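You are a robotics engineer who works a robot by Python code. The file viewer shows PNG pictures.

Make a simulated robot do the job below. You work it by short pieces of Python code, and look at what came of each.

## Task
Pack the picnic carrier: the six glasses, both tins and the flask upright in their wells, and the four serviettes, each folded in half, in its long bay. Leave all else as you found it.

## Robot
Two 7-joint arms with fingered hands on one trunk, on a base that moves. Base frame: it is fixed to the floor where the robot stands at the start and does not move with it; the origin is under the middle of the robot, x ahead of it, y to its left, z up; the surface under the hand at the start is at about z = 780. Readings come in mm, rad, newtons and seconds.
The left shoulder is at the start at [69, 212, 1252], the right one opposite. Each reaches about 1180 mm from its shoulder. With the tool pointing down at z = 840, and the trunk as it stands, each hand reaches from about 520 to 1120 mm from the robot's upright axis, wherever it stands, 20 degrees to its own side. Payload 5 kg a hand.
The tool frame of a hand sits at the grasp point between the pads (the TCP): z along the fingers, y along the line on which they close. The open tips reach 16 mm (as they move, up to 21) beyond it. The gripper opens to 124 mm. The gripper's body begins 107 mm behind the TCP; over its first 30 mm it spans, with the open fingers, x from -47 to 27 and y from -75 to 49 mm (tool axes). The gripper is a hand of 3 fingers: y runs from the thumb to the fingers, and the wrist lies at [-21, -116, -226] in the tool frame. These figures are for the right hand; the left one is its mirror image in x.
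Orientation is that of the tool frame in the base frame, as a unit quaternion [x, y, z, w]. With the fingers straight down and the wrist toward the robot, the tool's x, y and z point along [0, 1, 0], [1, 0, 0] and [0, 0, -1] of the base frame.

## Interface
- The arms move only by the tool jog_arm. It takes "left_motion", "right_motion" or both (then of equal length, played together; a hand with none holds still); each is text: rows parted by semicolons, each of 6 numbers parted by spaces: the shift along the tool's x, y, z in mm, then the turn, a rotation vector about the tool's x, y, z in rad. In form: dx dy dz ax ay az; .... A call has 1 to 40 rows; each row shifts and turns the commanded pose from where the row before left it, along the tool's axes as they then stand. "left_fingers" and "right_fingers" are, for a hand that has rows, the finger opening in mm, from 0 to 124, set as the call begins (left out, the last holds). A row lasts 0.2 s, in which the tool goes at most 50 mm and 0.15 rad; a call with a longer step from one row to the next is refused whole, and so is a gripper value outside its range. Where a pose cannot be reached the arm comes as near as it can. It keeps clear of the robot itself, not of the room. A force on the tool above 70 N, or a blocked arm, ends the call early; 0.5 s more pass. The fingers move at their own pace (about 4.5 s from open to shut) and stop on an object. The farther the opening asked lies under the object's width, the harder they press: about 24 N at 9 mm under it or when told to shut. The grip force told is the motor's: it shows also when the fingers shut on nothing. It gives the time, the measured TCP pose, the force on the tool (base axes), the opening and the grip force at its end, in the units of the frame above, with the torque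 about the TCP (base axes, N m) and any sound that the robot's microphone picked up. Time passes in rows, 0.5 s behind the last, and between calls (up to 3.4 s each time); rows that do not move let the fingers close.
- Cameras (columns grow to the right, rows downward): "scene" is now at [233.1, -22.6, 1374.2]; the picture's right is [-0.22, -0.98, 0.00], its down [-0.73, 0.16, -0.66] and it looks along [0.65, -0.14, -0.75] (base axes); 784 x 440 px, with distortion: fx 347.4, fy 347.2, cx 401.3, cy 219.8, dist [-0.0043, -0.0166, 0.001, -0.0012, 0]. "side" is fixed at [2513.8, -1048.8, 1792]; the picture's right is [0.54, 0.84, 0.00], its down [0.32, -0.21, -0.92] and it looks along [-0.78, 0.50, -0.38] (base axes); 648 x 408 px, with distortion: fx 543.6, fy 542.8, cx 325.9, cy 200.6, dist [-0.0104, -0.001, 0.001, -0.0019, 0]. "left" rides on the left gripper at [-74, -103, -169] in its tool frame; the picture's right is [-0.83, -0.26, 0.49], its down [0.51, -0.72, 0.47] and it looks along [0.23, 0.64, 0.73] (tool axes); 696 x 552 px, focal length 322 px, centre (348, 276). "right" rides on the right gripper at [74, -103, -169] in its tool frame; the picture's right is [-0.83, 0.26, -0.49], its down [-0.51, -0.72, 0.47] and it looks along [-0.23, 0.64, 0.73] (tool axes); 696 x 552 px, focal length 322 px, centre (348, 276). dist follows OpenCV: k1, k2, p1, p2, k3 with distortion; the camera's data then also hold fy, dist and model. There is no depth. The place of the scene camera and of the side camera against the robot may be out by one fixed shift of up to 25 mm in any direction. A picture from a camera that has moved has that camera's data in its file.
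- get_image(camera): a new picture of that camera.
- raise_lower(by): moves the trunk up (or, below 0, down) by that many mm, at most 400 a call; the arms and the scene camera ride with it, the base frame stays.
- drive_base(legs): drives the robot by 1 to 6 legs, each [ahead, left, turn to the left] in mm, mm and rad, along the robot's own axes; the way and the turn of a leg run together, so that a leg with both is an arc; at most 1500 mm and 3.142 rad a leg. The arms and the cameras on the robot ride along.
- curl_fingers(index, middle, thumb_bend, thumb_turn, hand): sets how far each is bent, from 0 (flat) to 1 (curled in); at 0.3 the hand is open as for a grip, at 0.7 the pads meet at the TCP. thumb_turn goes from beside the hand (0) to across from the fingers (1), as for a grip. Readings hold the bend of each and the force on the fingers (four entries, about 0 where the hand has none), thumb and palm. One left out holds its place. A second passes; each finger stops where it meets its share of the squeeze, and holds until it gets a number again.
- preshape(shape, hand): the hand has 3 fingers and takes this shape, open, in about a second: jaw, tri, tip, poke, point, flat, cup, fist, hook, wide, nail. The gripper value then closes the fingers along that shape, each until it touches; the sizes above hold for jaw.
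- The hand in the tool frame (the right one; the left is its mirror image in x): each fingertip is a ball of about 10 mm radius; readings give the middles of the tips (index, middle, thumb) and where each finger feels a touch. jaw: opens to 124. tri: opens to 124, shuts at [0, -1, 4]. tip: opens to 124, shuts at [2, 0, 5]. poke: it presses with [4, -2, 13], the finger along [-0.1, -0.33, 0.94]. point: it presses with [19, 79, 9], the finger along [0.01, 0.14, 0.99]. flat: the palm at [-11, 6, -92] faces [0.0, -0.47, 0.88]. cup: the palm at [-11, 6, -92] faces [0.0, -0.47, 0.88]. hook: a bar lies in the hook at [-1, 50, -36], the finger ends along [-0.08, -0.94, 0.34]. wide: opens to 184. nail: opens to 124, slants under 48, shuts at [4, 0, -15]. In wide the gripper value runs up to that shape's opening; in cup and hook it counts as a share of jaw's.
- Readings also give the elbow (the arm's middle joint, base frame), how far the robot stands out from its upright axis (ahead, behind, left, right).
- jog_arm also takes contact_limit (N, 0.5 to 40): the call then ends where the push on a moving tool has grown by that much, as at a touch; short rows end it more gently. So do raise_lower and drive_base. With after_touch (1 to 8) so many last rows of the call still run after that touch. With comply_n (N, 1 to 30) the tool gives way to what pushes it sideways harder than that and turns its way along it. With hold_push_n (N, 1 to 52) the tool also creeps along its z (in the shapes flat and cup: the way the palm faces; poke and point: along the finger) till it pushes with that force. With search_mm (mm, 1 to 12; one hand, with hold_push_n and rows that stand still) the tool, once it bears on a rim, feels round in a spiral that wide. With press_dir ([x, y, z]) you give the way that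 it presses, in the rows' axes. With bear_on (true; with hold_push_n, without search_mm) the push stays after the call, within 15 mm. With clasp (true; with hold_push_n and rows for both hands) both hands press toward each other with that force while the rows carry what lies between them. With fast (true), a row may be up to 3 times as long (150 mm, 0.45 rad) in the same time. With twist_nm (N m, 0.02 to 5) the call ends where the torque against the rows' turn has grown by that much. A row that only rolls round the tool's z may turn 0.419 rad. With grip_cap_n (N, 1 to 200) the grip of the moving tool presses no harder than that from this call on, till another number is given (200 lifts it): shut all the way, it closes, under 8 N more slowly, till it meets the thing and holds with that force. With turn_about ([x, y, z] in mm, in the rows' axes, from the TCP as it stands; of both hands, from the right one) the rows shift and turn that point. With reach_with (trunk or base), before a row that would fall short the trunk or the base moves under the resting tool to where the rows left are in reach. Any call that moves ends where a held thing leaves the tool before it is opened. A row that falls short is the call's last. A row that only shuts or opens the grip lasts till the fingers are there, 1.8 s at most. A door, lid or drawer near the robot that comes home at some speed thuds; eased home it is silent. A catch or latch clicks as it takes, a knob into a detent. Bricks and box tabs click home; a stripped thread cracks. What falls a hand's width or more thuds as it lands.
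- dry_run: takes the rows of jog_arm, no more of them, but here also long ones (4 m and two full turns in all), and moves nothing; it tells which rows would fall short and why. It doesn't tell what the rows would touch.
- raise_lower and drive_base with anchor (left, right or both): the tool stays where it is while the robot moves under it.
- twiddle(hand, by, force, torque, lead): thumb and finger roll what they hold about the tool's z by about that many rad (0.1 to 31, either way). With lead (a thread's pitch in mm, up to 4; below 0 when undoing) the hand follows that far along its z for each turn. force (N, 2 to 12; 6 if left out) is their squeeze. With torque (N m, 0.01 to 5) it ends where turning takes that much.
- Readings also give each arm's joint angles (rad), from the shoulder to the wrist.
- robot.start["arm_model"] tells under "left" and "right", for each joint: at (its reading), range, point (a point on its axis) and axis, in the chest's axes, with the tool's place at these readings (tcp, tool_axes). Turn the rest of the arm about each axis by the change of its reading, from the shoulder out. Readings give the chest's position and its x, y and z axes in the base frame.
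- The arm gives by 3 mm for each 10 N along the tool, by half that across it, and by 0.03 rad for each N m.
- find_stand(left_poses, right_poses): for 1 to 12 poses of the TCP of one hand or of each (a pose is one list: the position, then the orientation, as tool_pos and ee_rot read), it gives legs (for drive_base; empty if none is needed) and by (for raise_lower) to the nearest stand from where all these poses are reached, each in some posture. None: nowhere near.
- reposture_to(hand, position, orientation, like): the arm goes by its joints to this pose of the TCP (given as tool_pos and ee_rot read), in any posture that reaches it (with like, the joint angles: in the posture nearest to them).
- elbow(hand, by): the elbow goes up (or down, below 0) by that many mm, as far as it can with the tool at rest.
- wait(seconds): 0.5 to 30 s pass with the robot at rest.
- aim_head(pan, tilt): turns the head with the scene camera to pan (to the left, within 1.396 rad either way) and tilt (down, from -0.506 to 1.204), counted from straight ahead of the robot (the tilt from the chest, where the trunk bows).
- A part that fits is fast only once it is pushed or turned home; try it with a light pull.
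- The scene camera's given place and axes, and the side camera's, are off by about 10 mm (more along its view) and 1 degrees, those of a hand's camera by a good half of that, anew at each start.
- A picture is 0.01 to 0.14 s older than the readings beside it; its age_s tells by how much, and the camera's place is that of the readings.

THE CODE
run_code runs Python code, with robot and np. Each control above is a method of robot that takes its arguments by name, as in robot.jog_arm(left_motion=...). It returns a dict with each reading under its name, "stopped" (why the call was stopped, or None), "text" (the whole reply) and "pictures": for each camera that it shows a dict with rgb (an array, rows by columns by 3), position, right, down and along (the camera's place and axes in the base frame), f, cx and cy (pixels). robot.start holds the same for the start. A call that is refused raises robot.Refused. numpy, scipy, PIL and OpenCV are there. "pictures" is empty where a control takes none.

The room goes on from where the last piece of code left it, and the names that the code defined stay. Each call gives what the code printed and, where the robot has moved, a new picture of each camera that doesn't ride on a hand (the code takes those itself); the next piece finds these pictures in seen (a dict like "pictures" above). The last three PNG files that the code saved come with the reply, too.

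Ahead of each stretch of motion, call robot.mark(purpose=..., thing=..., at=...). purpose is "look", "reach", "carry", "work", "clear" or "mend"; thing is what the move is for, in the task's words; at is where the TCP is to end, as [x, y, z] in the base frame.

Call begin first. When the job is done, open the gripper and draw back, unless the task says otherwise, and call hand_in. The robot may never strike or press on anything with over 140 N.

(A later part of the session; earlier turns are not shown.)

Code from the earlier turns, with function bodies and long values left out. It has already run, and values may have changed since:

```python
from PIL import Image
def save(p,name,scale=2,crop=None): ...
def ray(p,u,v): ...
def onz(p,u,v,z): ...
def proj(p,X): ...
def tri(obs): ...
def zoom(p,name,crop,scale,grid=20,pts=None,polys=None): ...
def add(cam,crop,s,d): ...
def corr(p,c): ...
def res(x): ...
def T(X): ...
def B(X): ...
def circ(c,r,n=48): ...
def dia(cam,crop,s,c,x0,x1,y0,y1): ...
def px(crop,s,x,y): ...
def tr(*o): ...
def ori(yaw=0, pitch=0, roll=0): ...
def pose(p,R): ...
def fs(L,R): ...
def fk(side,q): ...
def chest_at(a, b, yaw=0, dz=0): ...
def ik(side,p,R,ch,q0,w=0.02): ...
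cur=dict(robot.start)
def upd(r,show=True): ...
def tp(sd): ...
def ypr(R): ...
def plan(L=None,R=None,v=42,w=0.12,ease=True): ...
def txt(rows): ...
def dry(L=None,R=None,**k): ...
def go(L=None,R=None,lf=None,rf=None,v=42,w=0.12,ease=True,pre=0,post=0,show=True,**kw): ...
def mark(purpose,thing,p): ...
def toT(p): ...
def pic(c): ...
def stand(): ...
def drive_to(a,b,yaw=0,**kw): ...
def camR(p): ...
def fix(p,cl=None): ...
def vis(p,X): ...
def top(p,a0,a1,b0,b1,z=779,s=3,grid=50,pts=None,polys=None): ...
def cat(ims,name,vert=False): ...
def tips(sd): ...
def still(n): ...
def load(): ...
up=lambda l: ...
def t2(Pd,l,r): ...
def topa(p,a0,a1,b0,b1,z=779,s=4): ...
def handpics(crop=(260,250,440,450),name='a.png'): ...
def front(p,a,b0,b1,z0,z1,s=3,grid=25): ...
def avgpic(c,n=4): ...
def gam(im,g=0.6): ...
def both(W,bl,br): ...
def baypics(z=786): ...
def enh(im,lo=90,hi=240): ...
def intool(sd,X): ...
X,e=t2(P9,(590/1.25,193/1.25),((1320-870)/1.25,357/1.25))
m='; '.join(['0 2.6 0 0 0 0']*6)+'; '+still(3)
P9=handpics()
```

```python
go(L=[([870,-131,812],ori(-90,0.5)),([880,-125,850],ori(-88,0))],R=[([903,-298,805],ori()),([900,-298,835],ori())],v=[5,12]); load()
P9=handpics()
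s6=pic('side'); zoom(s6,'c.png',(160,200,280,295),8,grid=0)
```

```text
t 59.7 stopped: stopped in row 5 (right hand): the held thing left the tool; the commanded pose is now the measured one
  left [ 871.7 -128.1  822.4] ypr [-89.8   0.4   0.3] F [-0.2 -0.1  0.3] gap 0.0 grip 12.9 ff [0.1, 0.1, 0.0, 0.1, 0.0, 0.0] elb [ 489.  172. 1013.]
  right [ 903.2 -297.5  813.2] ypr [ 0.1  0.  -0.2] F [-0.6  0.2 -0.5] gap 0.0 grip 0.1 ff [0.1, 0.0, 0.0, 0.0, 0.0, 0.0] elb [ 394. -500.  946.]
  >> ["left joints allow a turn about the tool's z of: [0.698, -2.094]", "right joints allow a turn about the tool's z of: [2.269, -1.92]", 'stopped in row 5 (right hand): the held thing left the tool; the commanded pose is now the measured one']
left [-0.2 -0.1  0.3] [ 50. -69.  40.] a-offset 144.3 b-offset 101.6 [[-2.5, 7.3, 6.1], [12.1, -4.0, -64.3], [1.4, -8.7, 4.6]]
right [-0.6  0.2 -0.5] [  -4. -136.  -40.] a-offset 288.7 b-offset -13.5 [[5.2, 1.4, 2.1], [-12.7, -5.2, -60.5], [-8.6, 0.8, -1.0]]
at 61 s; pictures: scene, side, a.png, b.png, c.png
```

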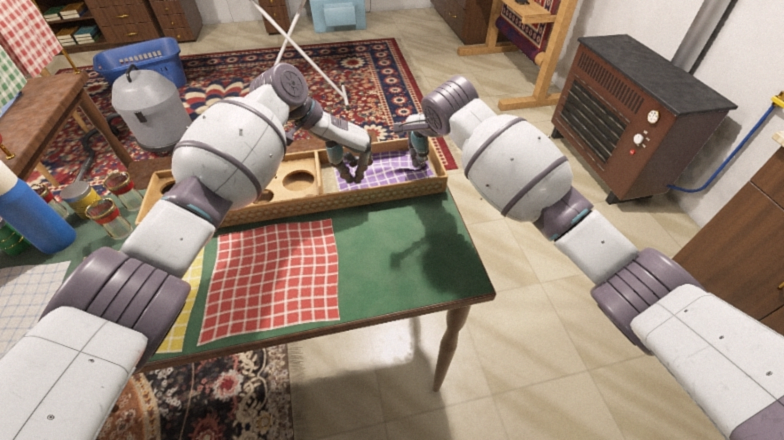

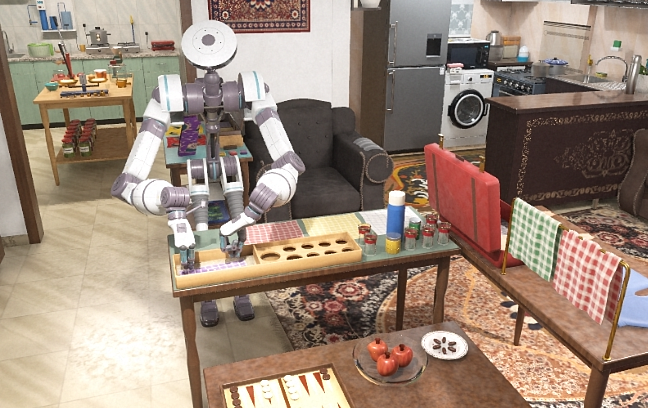

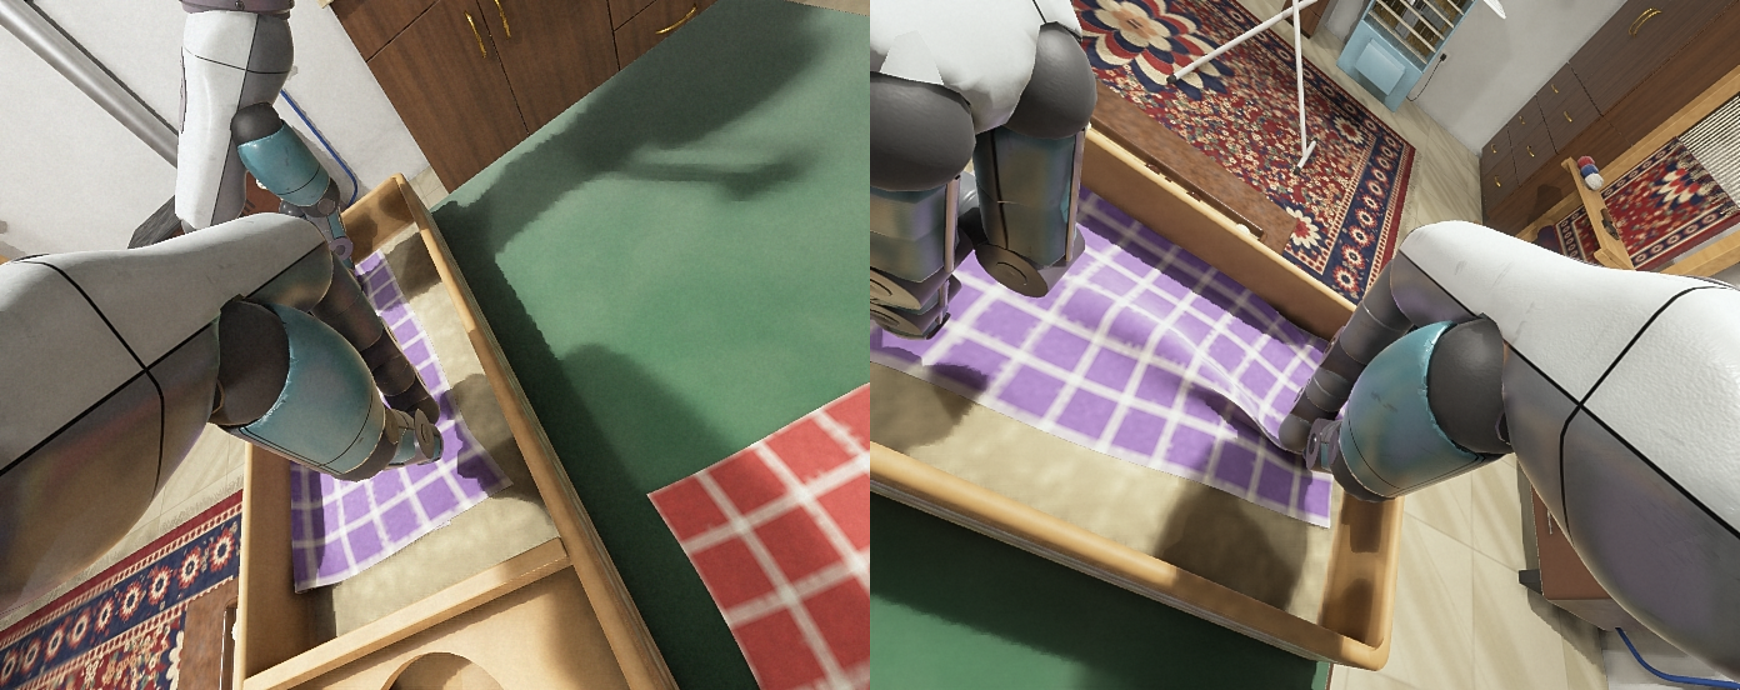

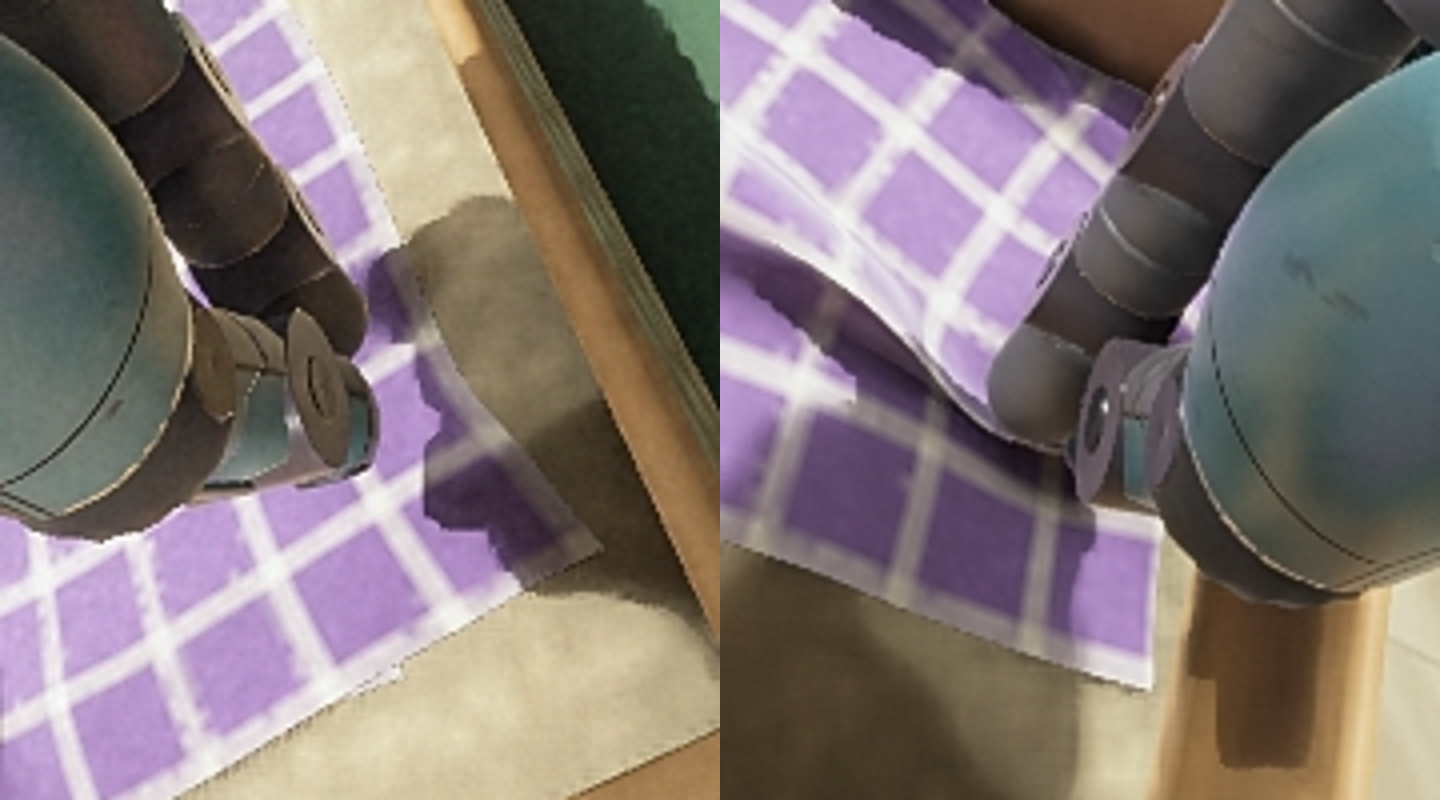

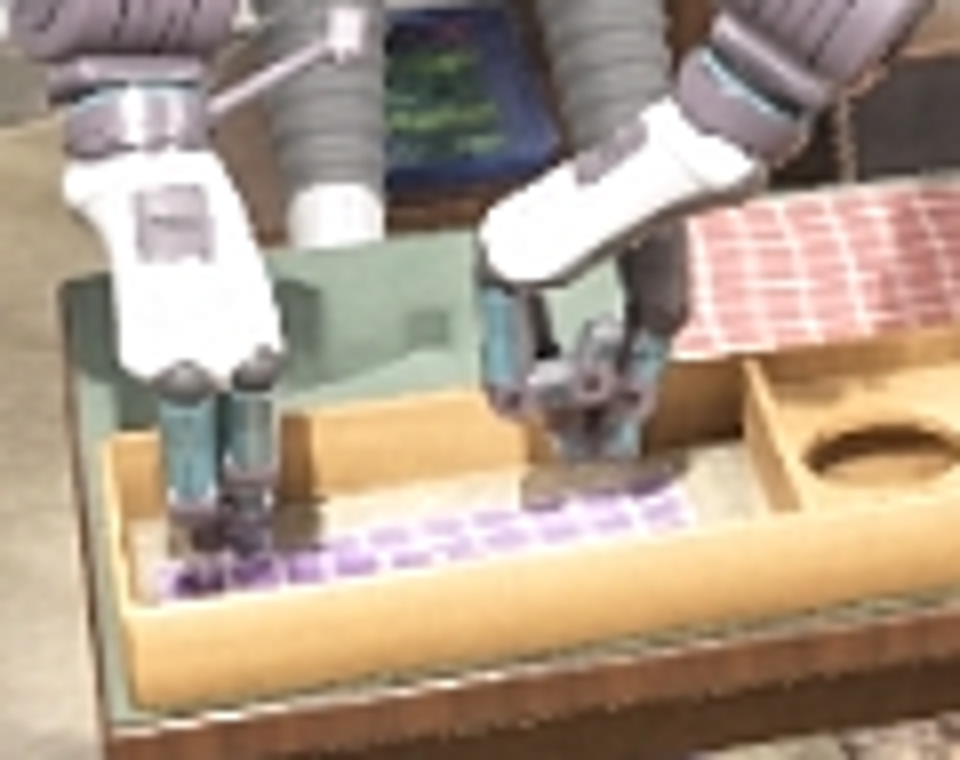

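```python
sc_=avgpic('scene')
cat([top(fix(P9[c]),790,1010,-370,-30,z=786,s=2.5,pts=tips(c)) for c in ['left','right']],'a.png')
top(fix(sc_),790,1010,-370,-30,z=786,s=3.5).save('b.png')
cat([Image.fromarray(P9['left']['rgb']).crop((240,150,360,270)).resize((720,720),Image.BICUBIC),Image.fromarray(P9['right']['rgb']).crop((270,300,390,420)).resize((720,720),Image.BICUBIC)],'c.png')
```

```text
at 61 s; pictures: a.png, b.png, c.png
```

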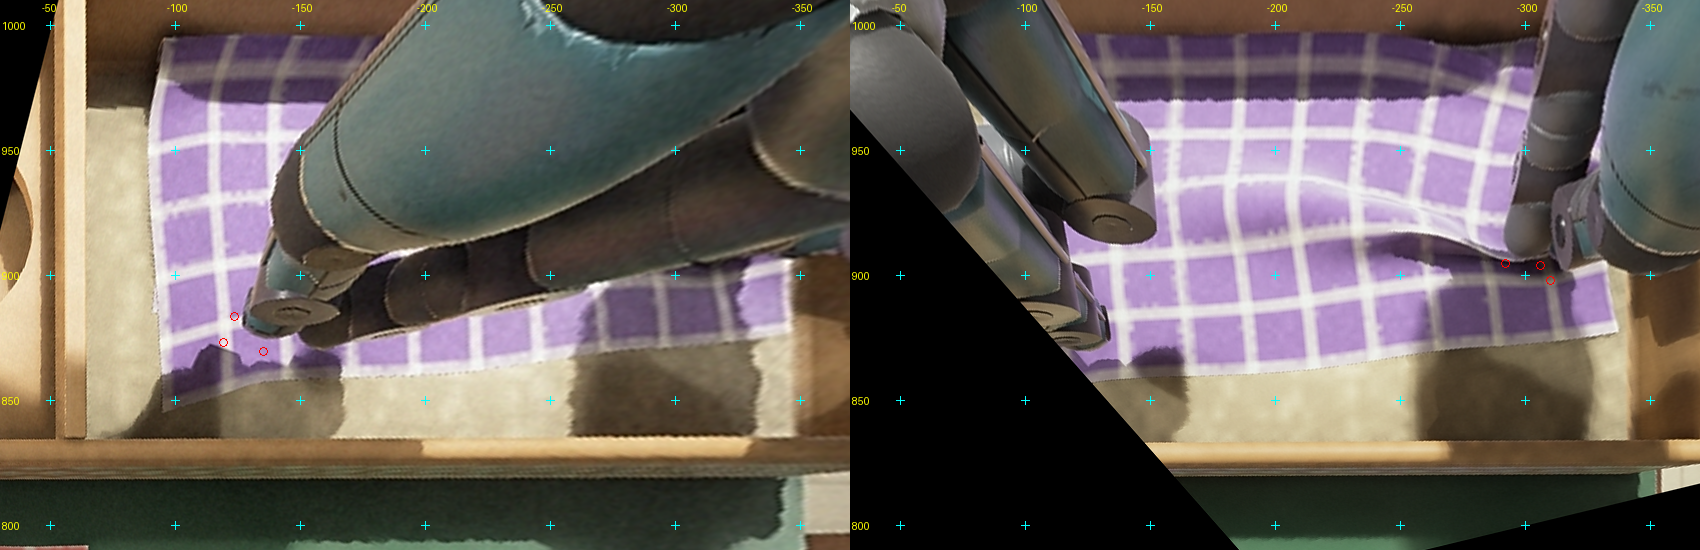

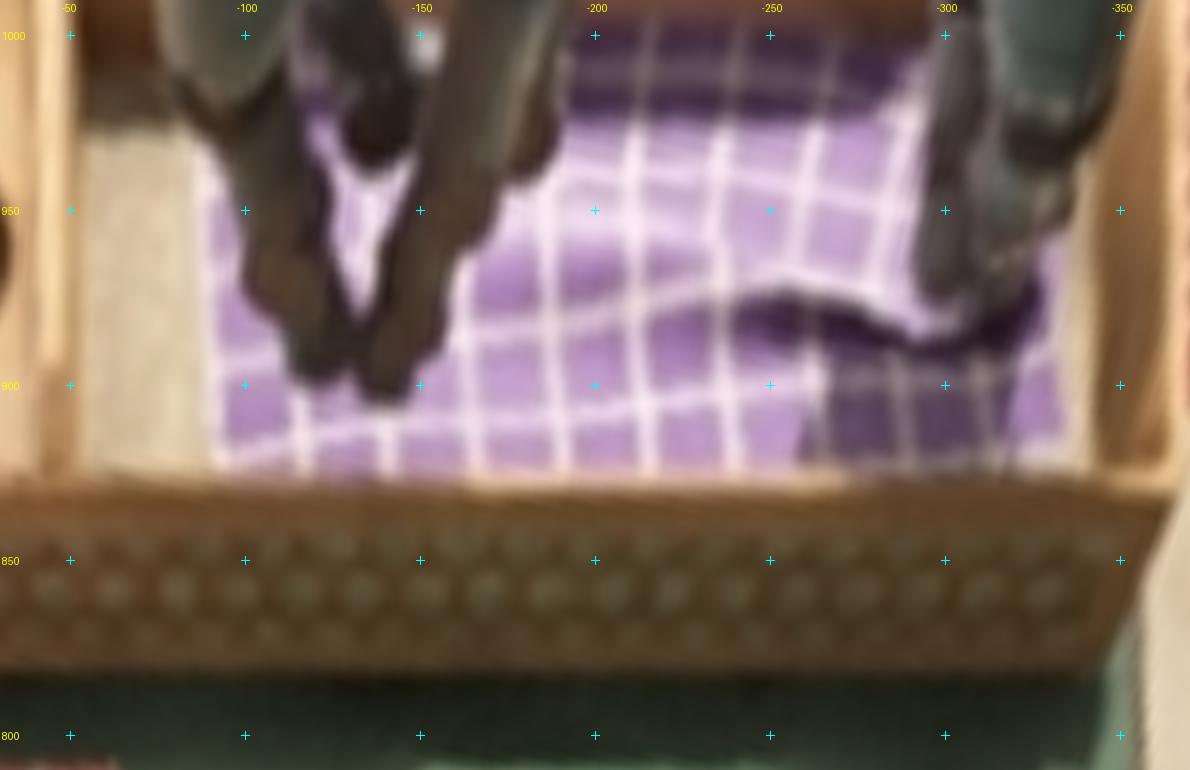

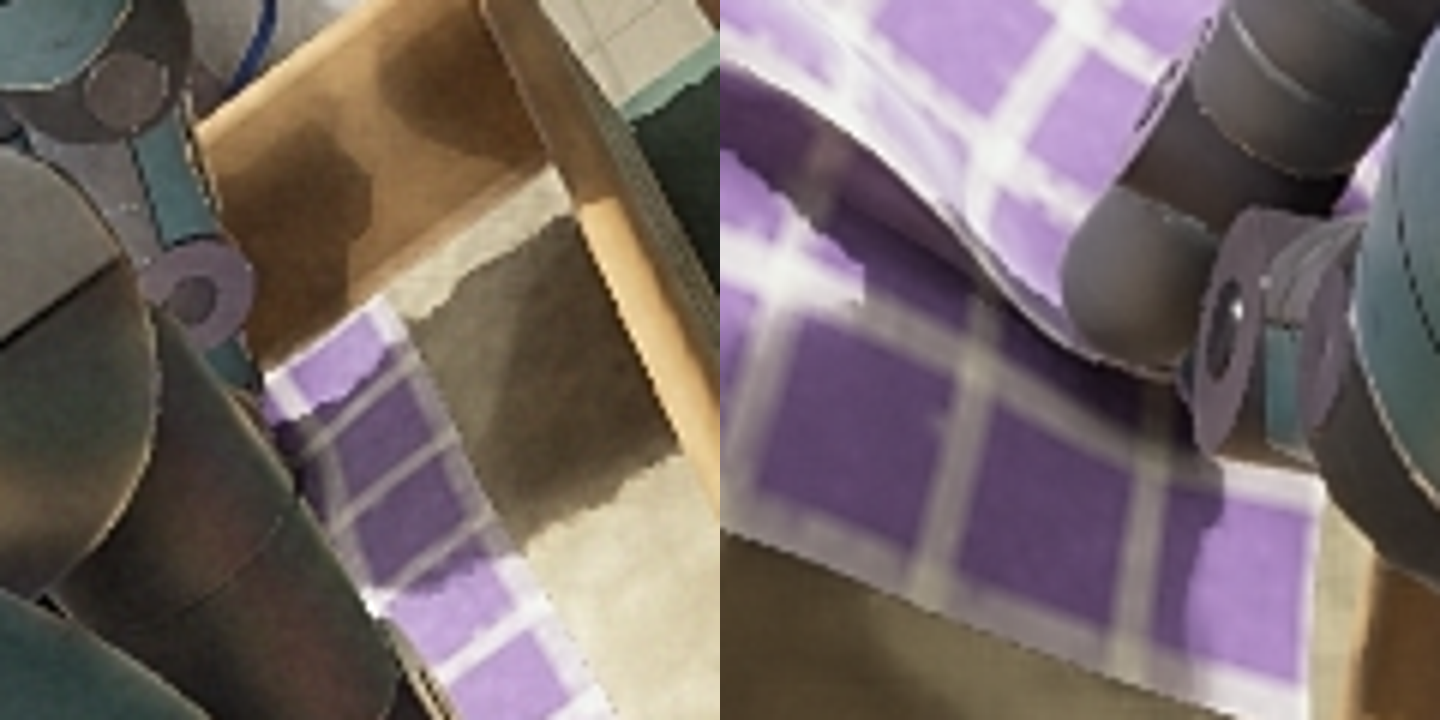

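```python
mark('mend','purple serviette',[901,-302,800])
go(L=[([867,-132,818],ori(-82,0.2)),([866,-132,806],ori(-82,0.2))],R=[([901,-302,816],ori(0,0.1)),([901,-302,805],ori(0,0.1))],lf=36,rf=25,v=[2,5],show=True)
def zero():
    global F0
    F0={sd:(T(cur[sd+'_contact_force']),T(cur[sd+'_ft_torque'])*1000) for sd in ['left','right']}
def bal(show=True):
    o={}
    for sd in ['left','right']:
        p,R=tp(sd); F=(T(cur[sd+'_contact_force'])-F0[sd][0])@R; M=(T(cur[sd+'_ft_torque'])*1000-F0[sd][1])@R
        y=(M[0]+16*F[1])/min(F[2],-0.5); o[sd]=y
        if show: print(sd,'push',round(-F[2],1),'acts at y',round(y,1),'Fy',round(F[1],1),cur[sd+'_fingertips'][0::2])
    return o
zero()
upd(robot.jog_arm(left_motion=still(5),right_motion=still(5),hold_push_n=5.5)); bal()
P9=handpics()
```

```text
t 62.7 stopped: None
  left [ 866.7 -132.5  805.9] ypr [-82.    0.1   0.1] F [-0.1 -0.2  0.4] gap 35.1 grip 0.1 ff [0.1, 0.0, 0.0, 0.1, 0.0, 0.0] elb [475. 180. 993.]
  right [ 901.1 -302.2  804.9] ypr [ 0.1 -0.1 -0.1] F [-0.5  0.3 -0.3] gap 24.6 grip 0.1 ff [0.0, 0.1, 0.1, 0.1, 0.0, 0.1] elb [ 390. -502.  943.]
  >> ["left joints allow a turn about the tool's z of: [0.698, -1.92]", "right joints allow a turn about the tool's z of: [2.269, -1.92]"]
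t 64.2 stopped: None
  left [ 866.7 -132.8  801.7] ypr [-81.8   0.3   0.3] F [0.6 0.2 6.6] gap 34.7 grip 0.1 ff [1.7, 0.0, 0.0, 0.0, 0.4, 0.1] elb [474. 179. 991.]
  right [ 901.  -302.3  799.9] ypr [ 0.1  0.  -0.2] F [-0.2  0.   5. ] gap 27.7 grip 7.0 ff [0.1, 0.1, 0.1, 0.0, 1.1, 0.0] elb [ 389. -501.  941.]
  >> ['left_mean force: [0.28, 0.08, 3.42]', 'left_touch: [[-5.2, 29.8, 17.3], -, [-5.3, -34.1, 16.0]]', 'right_mean force: [-0.11, 0.04, 2.85]', 'right_touch: [-, -, [4.8, -27.7, 16.9]]', "left joints allow a turn about the tool's z of: [0.698, -1.92]", "right joints allow a turn about the tool's z of: [2.269, -1.92]"]
left push 6.2 acts at y 8.8 Fy -0.3 [[-0.6, 27.9, 5.0], [-0.3, -28.7, 3.9]]
right push 5.3 acts at y -18.7 Fy 0.3 [[2.0, 22.7, 4.5], [-0.4, -23.8, 3.0]]
at 64 s; pictures: scene, side, a.png, b.png
```

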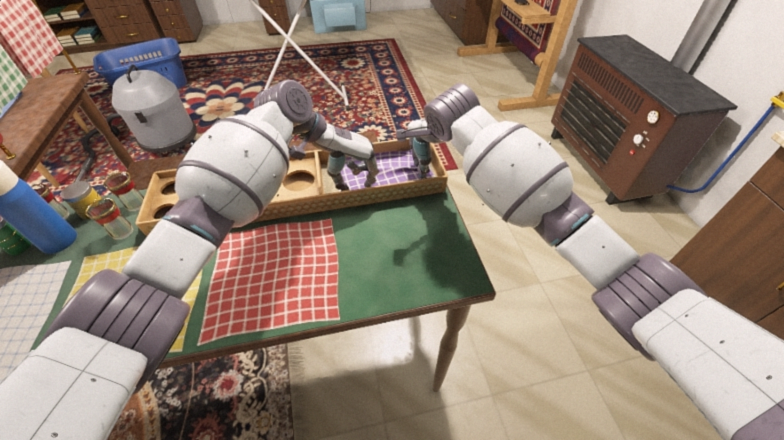

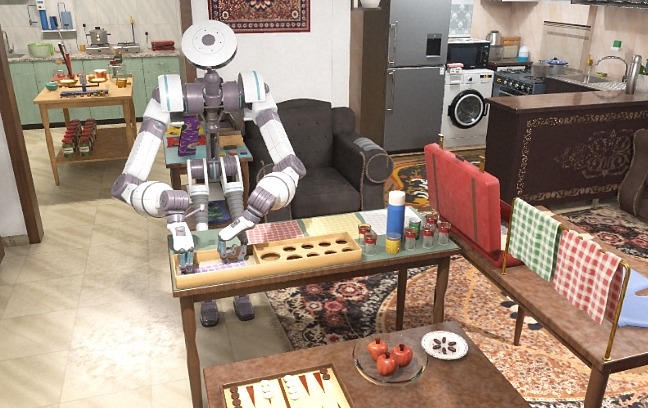

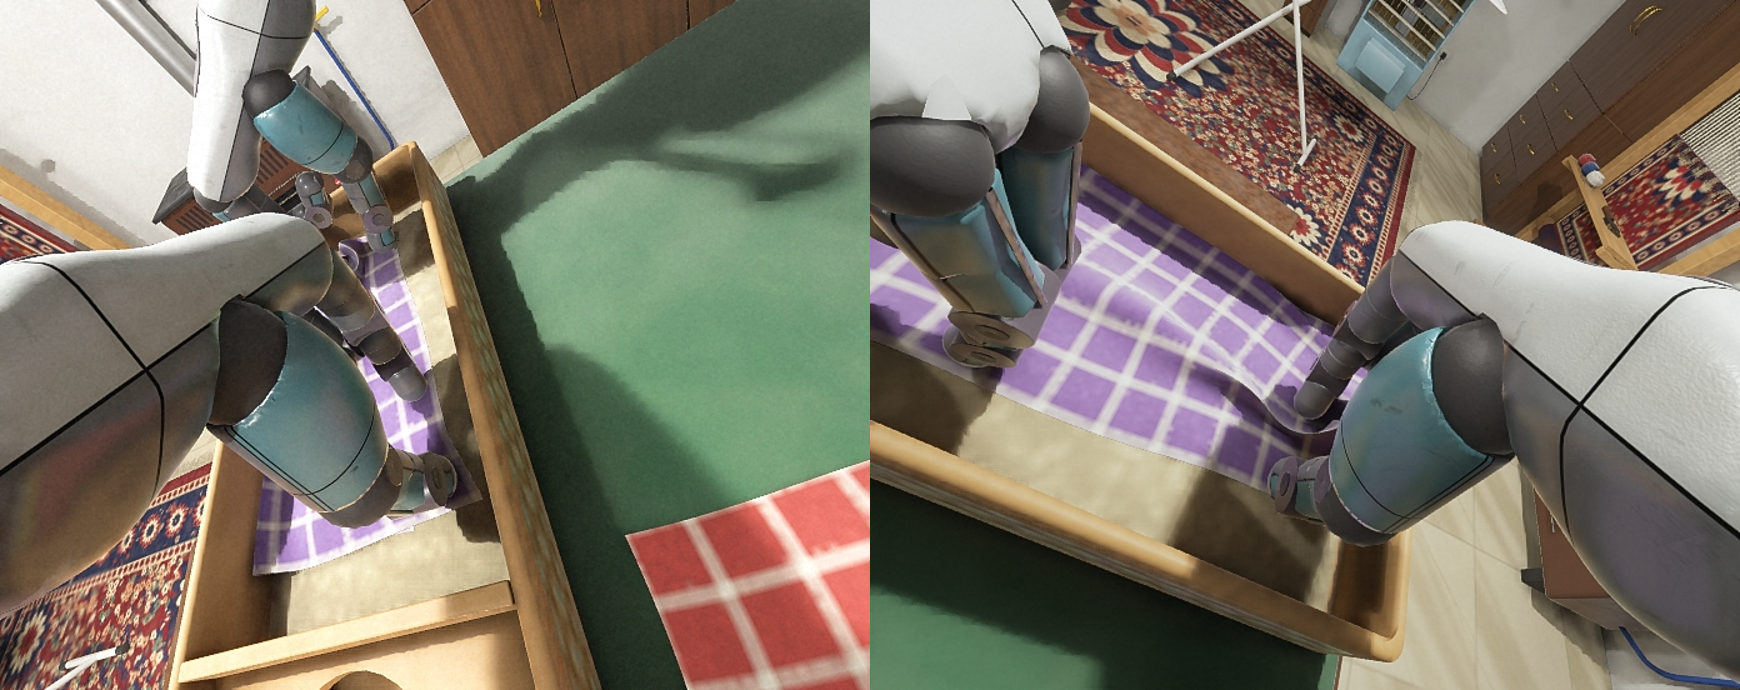

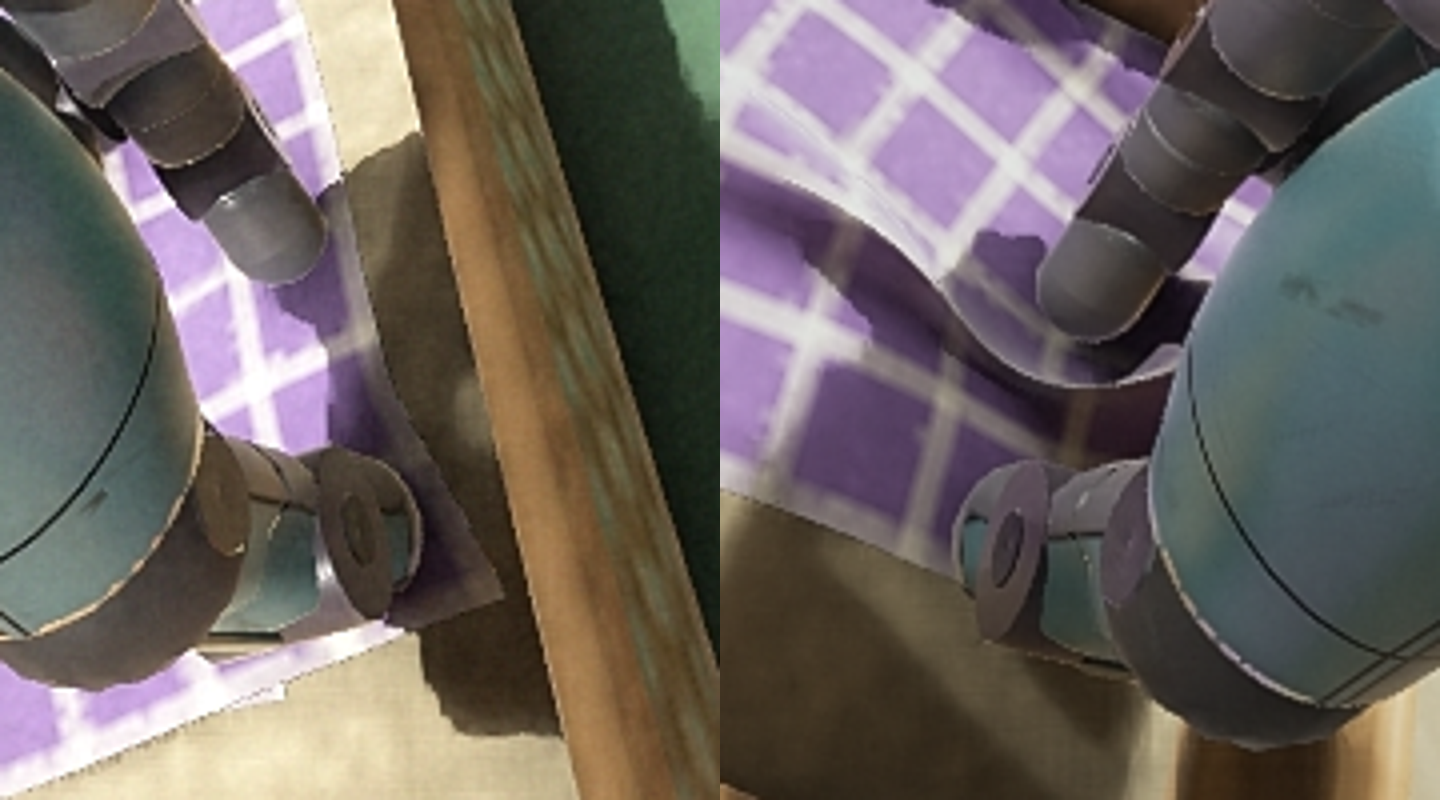

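```python
upd(robot.jog_arm(right_motion='0 0 0 0.005 0 0; '+'; '.join(['0 2.2 0 0 0 0']*4)+'; '+still(3),right_fingers=0,hold_push_n=3.5,grip_cap_n=10)); bal()
upd(robot.jog_arm(right_motion='1 0 -3 0 0 0; 4 0 -8 0 0 0; 5 0 -8 0 0 0')); bal()
P9=handpics()
```

```text
t 66.3 stopped: None
  left [ 866.3 -132.6  801.4] ypr [-82.    0.1   0.2] F [-0.2  0.1  5.9] gap 31.6 grip 0.5 ff [0.6, 0.1, 0.1, 0.0, 4.0, 0.0] elb [474. 179. 991.]
  right [ 909.  -302.   798.7] ypr [ 0.1 -0.1 -0.1] F [-2.2  0.9  5.4] gap 8.2 grip 10.6 ff [0.4, 0.0, 0.0, 0.0, 2.8, 0.1] elb [ 394. -496.  944.]
  >> ['left_mean force: [-0.16, 0.23, 5.54]', 'left_touch: [[-4.8, 28.9, 16.2], -, [-4.3, -28.3, 16.1]]', 'right_mean force: [-2.1, 1.44, 4.35]', 'right_touch: [[7.9, 10.2, 14.8], -, [5.1, -15.3, 15.0]]', "right joints allow a turn about the tool's z of: [2.094, -1.745]"]
left push 5.5 acts at y -9.5 Fy -0.4 [[-0.9, 26.4, 4.3], [0.4, -24.3, 3.6]]
right push 5.7 acts at y -1.7 Fy -1.7 [[3.8, 9.2, 3.8], [0.3, -9.8, 1.6]]
t 67.9 stopped: None
  left [ 866.5 -132.9  801.4] ypr [-82.   -0.    0.1] F [-1.3  0.4  6.5] gap 31.6 grip 0.5 ff [0.7, 0.0, 0.1, 0.1, 4.4, 0.0] elb [476. 180. 991.]
  right [ 910.3 -291.3  814.9] ypr [ 0.1  0.  -0.2] F [-0.4  0.3 -0.1] gap 6.2 grip 10.4 ff [0.0, 0.1, 0.0, 0.1, 0.0, 0.0] elb [ 400. -491.  948.]
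  >> ['left_touch: [[-5.2, 27.5, 15.5], -, [-6.3, -28.9, 16.2]]', "right joints allow a turn about the tool's z of: [2.094, -1.92]"]
left push 6.1 acts at y -3.1 Fy -0.8 [[-1.4, 25.8, 4.4], [-1.4, -24.8, 3.8]]
right push 0.2 acts at y -55.8 Fy 0.1 [[3.8, 9.2, 3.8], [0.2, -9.9, 3.3]]
at 68 s; pictures: scene, side, a.png, b.png
```

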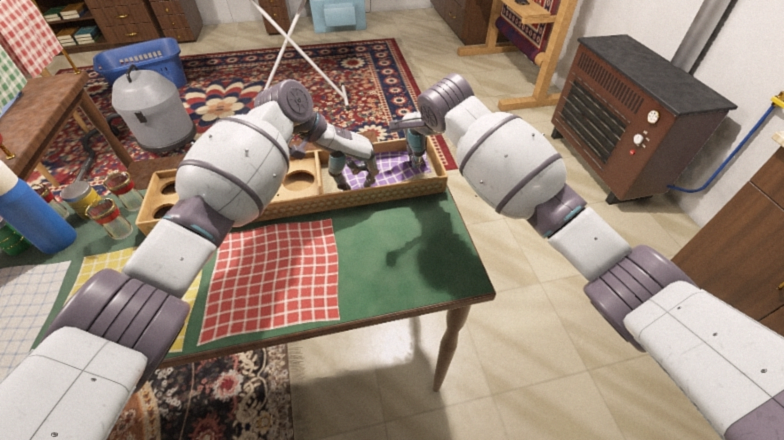

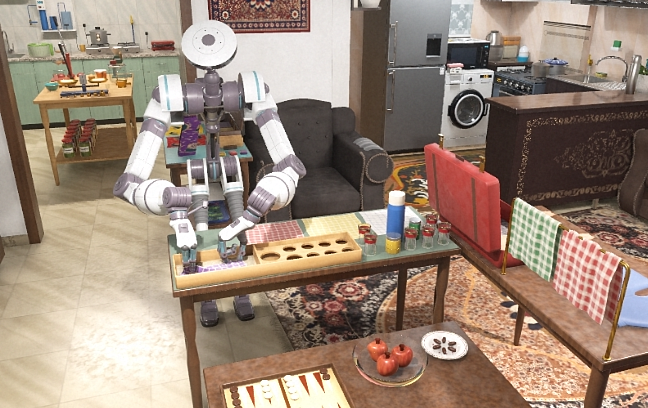

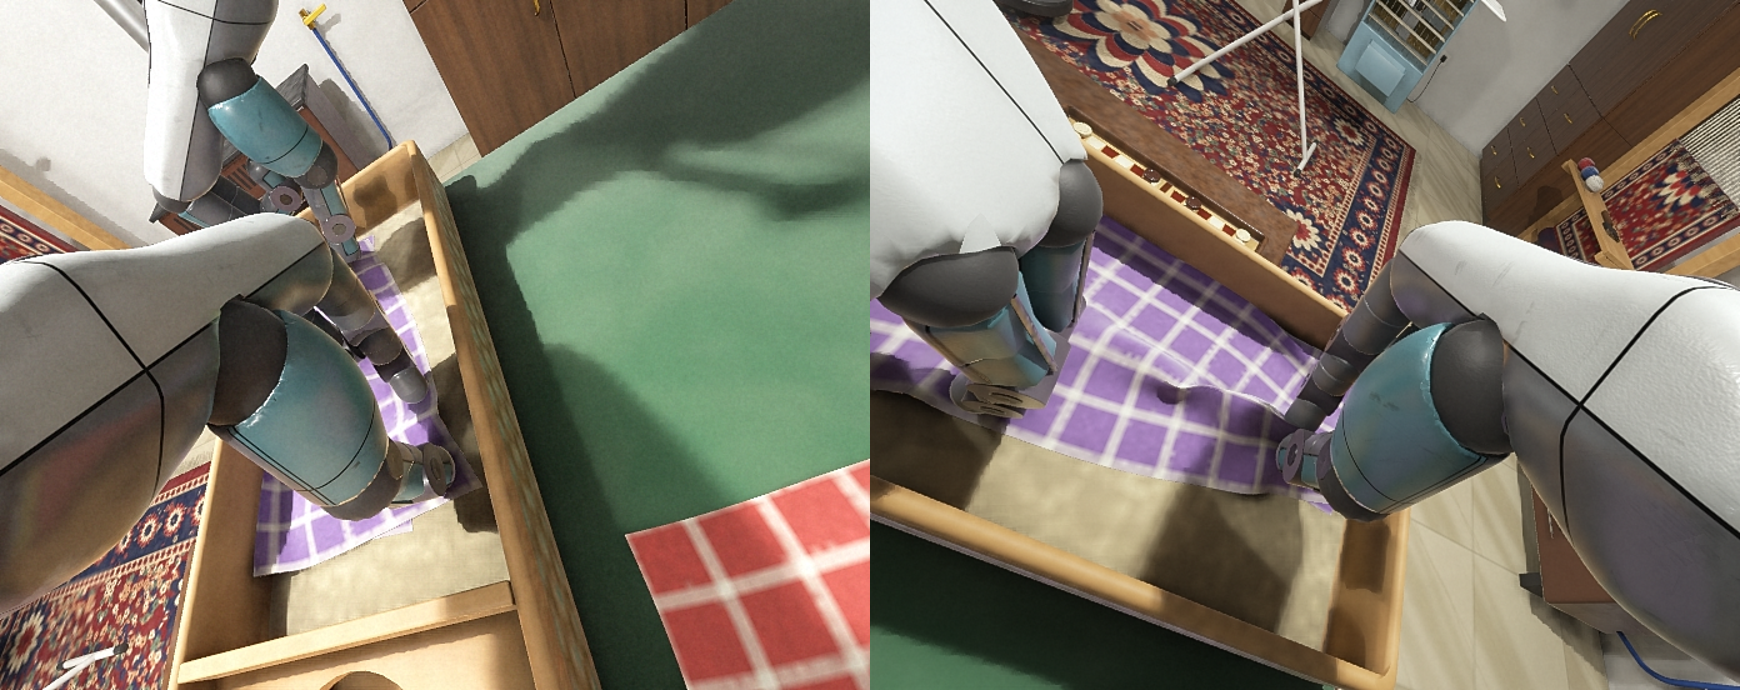

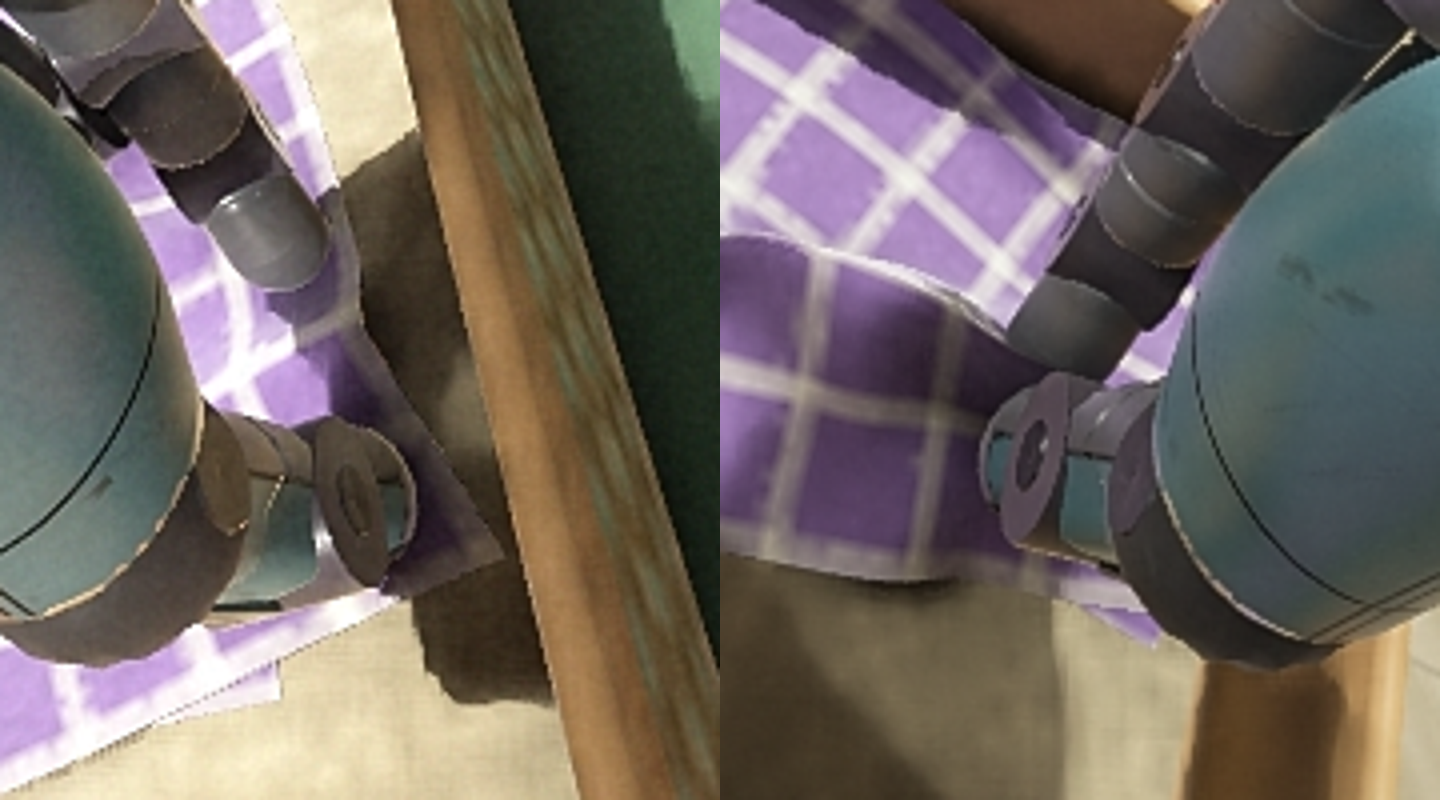

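```python
upd(robot.jog_arm(left_motion=still(8),left_fingers=0,hold_push_n=3.5,grip_cap_n=10)); bal()
go(L=[([867,-131,810],ori(-82,0)),([874,-124,850],ori(-82,0))],R=[([910,-292,818],ori()),([903,-298,835],ori())],v=[5,12])
P9=handpics()
s6=pic('side'); zoom(s6,'c.png',(160,200,280,295),8,grid=0)
```

```text
t 69.3 stopped: stopped in row 3 (left hand): the held thing left the tool; the commanded pose is now the measured one
  left [ 866.7 -131.8  799.7] ypr [-82.    0.1   0.1] F [-0.3 -0.2  0.3] gap 17.2 grip 9.8 ff [0.0, 0.1, 0.0, 0.1, 0.0, 0.0] elb [474. 180. 991.]
  right [ 910.6 -291.8  813.7] ypr [ 0.1 -0.1 -0.1] F [-0.4 -0.1 -0.3] gap 6.2 grip 9.8 ff [0.0, 0.1, 0.1, 0.0, 0.0, 0.1] elb [ 401. -492.  947.]
  >> ['left_mean force: [-0.19, -0.8, 1.76]', 'right_mean force: [-0.46, 0.25, -0.25]', "left joints allow a turn about the tool's z of: [0.698, -1.92]", 'stopped in row 3 (left hand): the held thing left the tool; the commanded pose is now the measured one']
left push -0.1 acts at y 82.1 Fy -0.1 [[-4.4, 10.6, 2.8], [-0.9, -9.6, -0.2]]
right push -0.0 acts at y -10.3 Fy 0.1 [[3.8, 9.2, 3.8], [0.2, -9.9, 3.3]]
t 71.3 stopped: None
  left [ 874.4 -124.   849.9] ypr [-82.    0.1   0.1] F [-0.2  0.   0.3] gap 0.0 grip 2.8 ff [0.0, 0.0, 0.1, 0.0, 0.1, 0.0] elb [ 485.  186. 1010.]
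  right [ 902.8 -297.4  834.7] ypr [ 0.1  0.  -0.2] F [-0.4  0.2 -0.4] gap 6.2 grip 10.1 ff [0.0, 0.0, 0.0, 0.0, 0.1, 0.1] elb [ 399. -501.  951.]
  >> ["left joints allow a turn about the tool's z of: [0.873, -2.094]", "right joints allow a turn about the tool's z of: [2.269, -1.92]"]
at 73 s; pictures: scene, side, a.png, b.png, c.png
```

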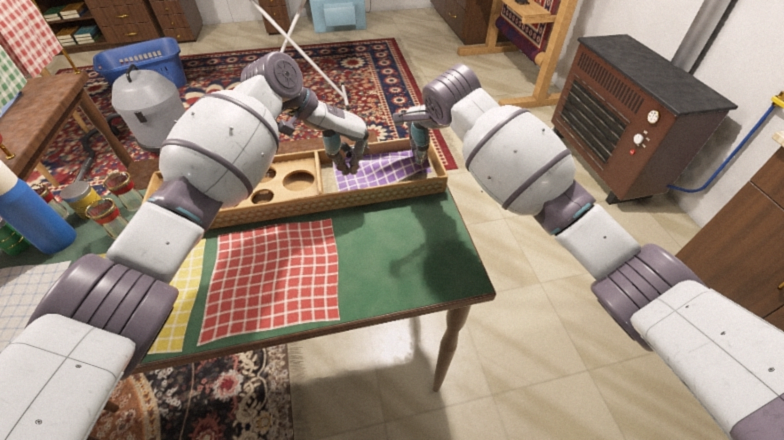

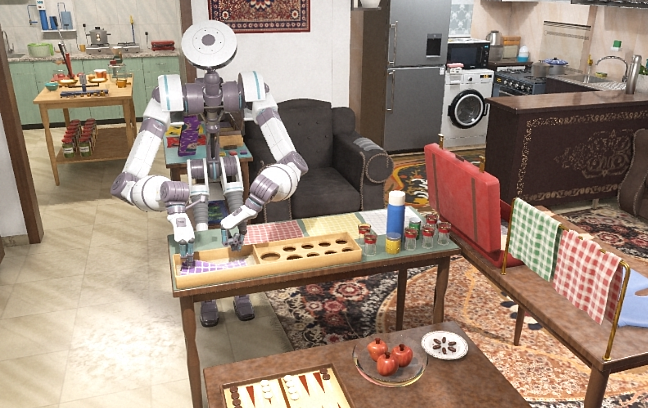

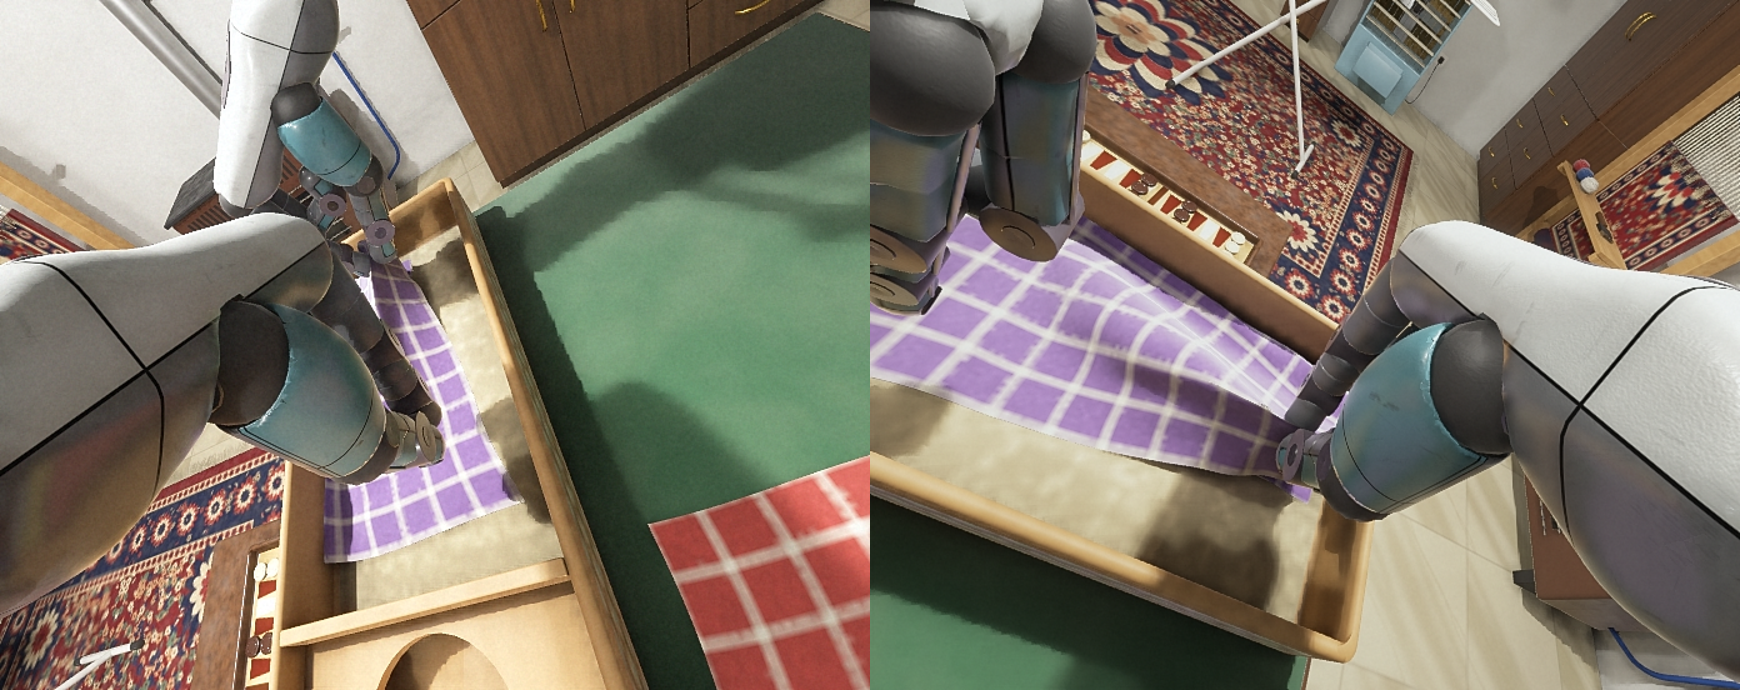

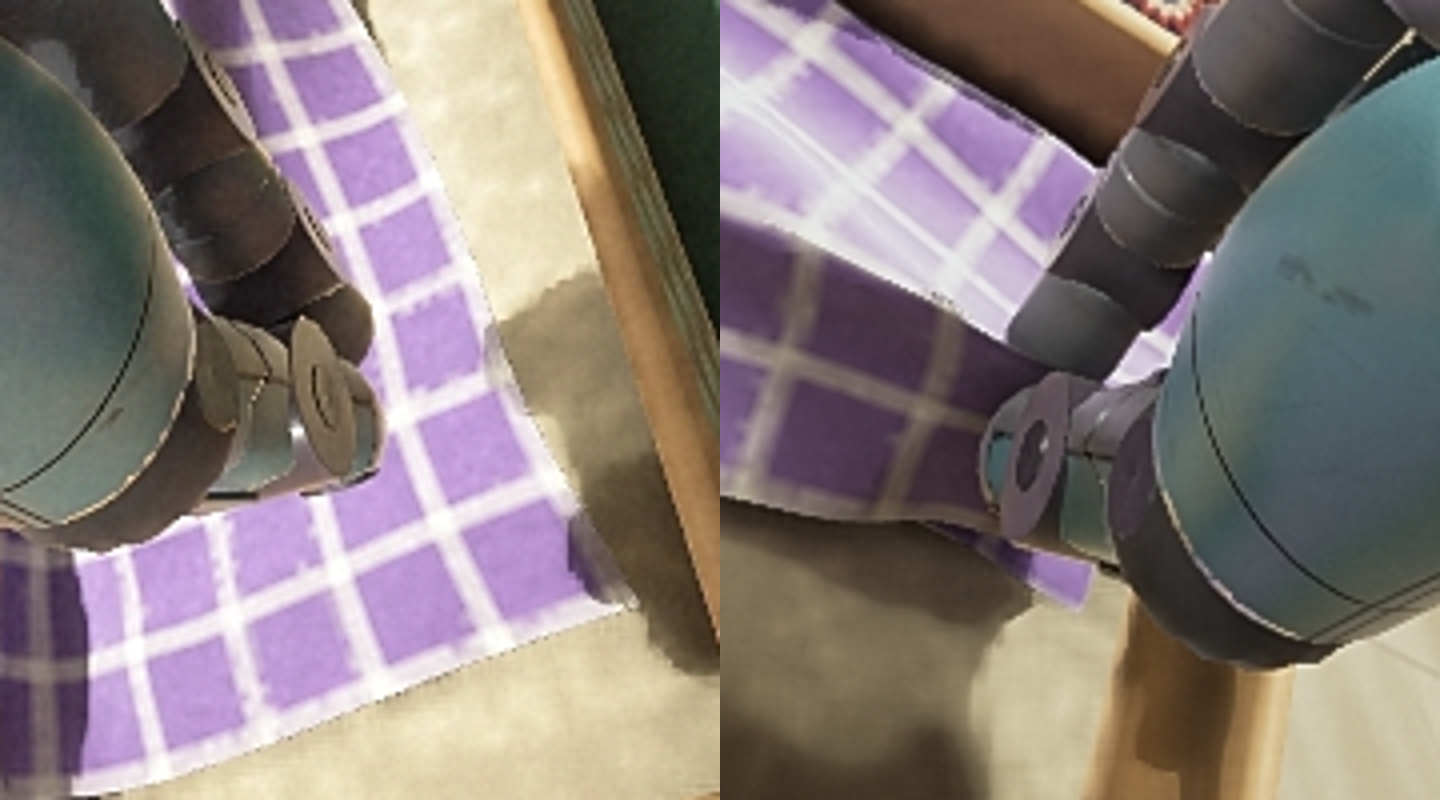

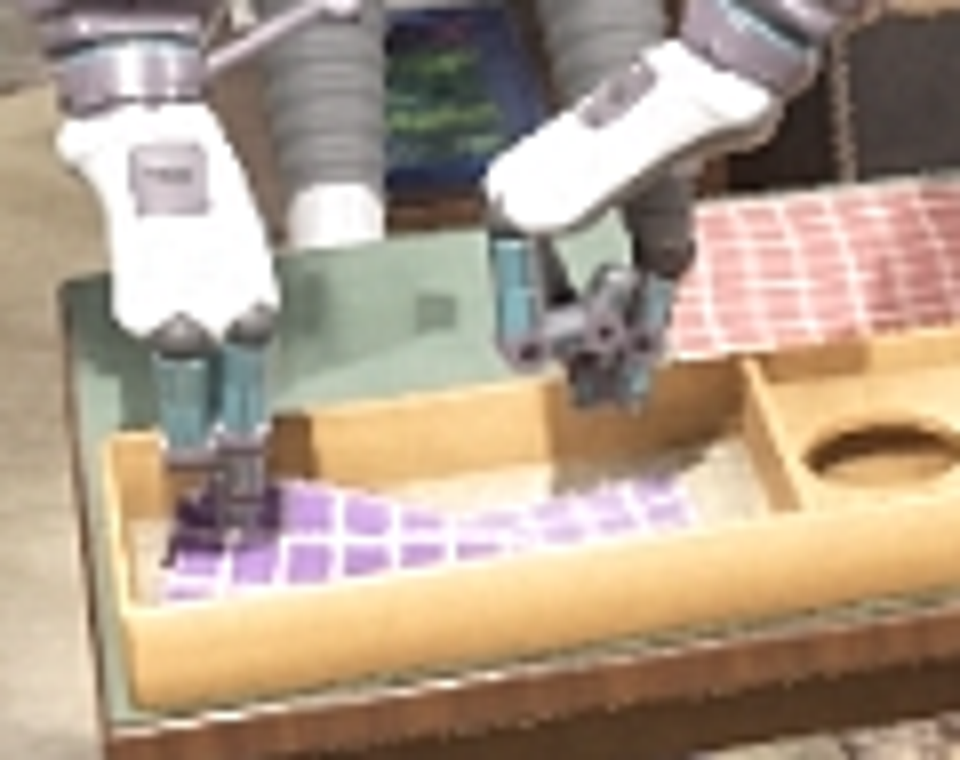

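```python
cat([top(fix(P9[c]),790,1010,-370,-30,z=786,s=2.5,pts=tips(c)) for c in ['left','right']],'a.png')
```

```text
at 73 s; pictures: a.png
```

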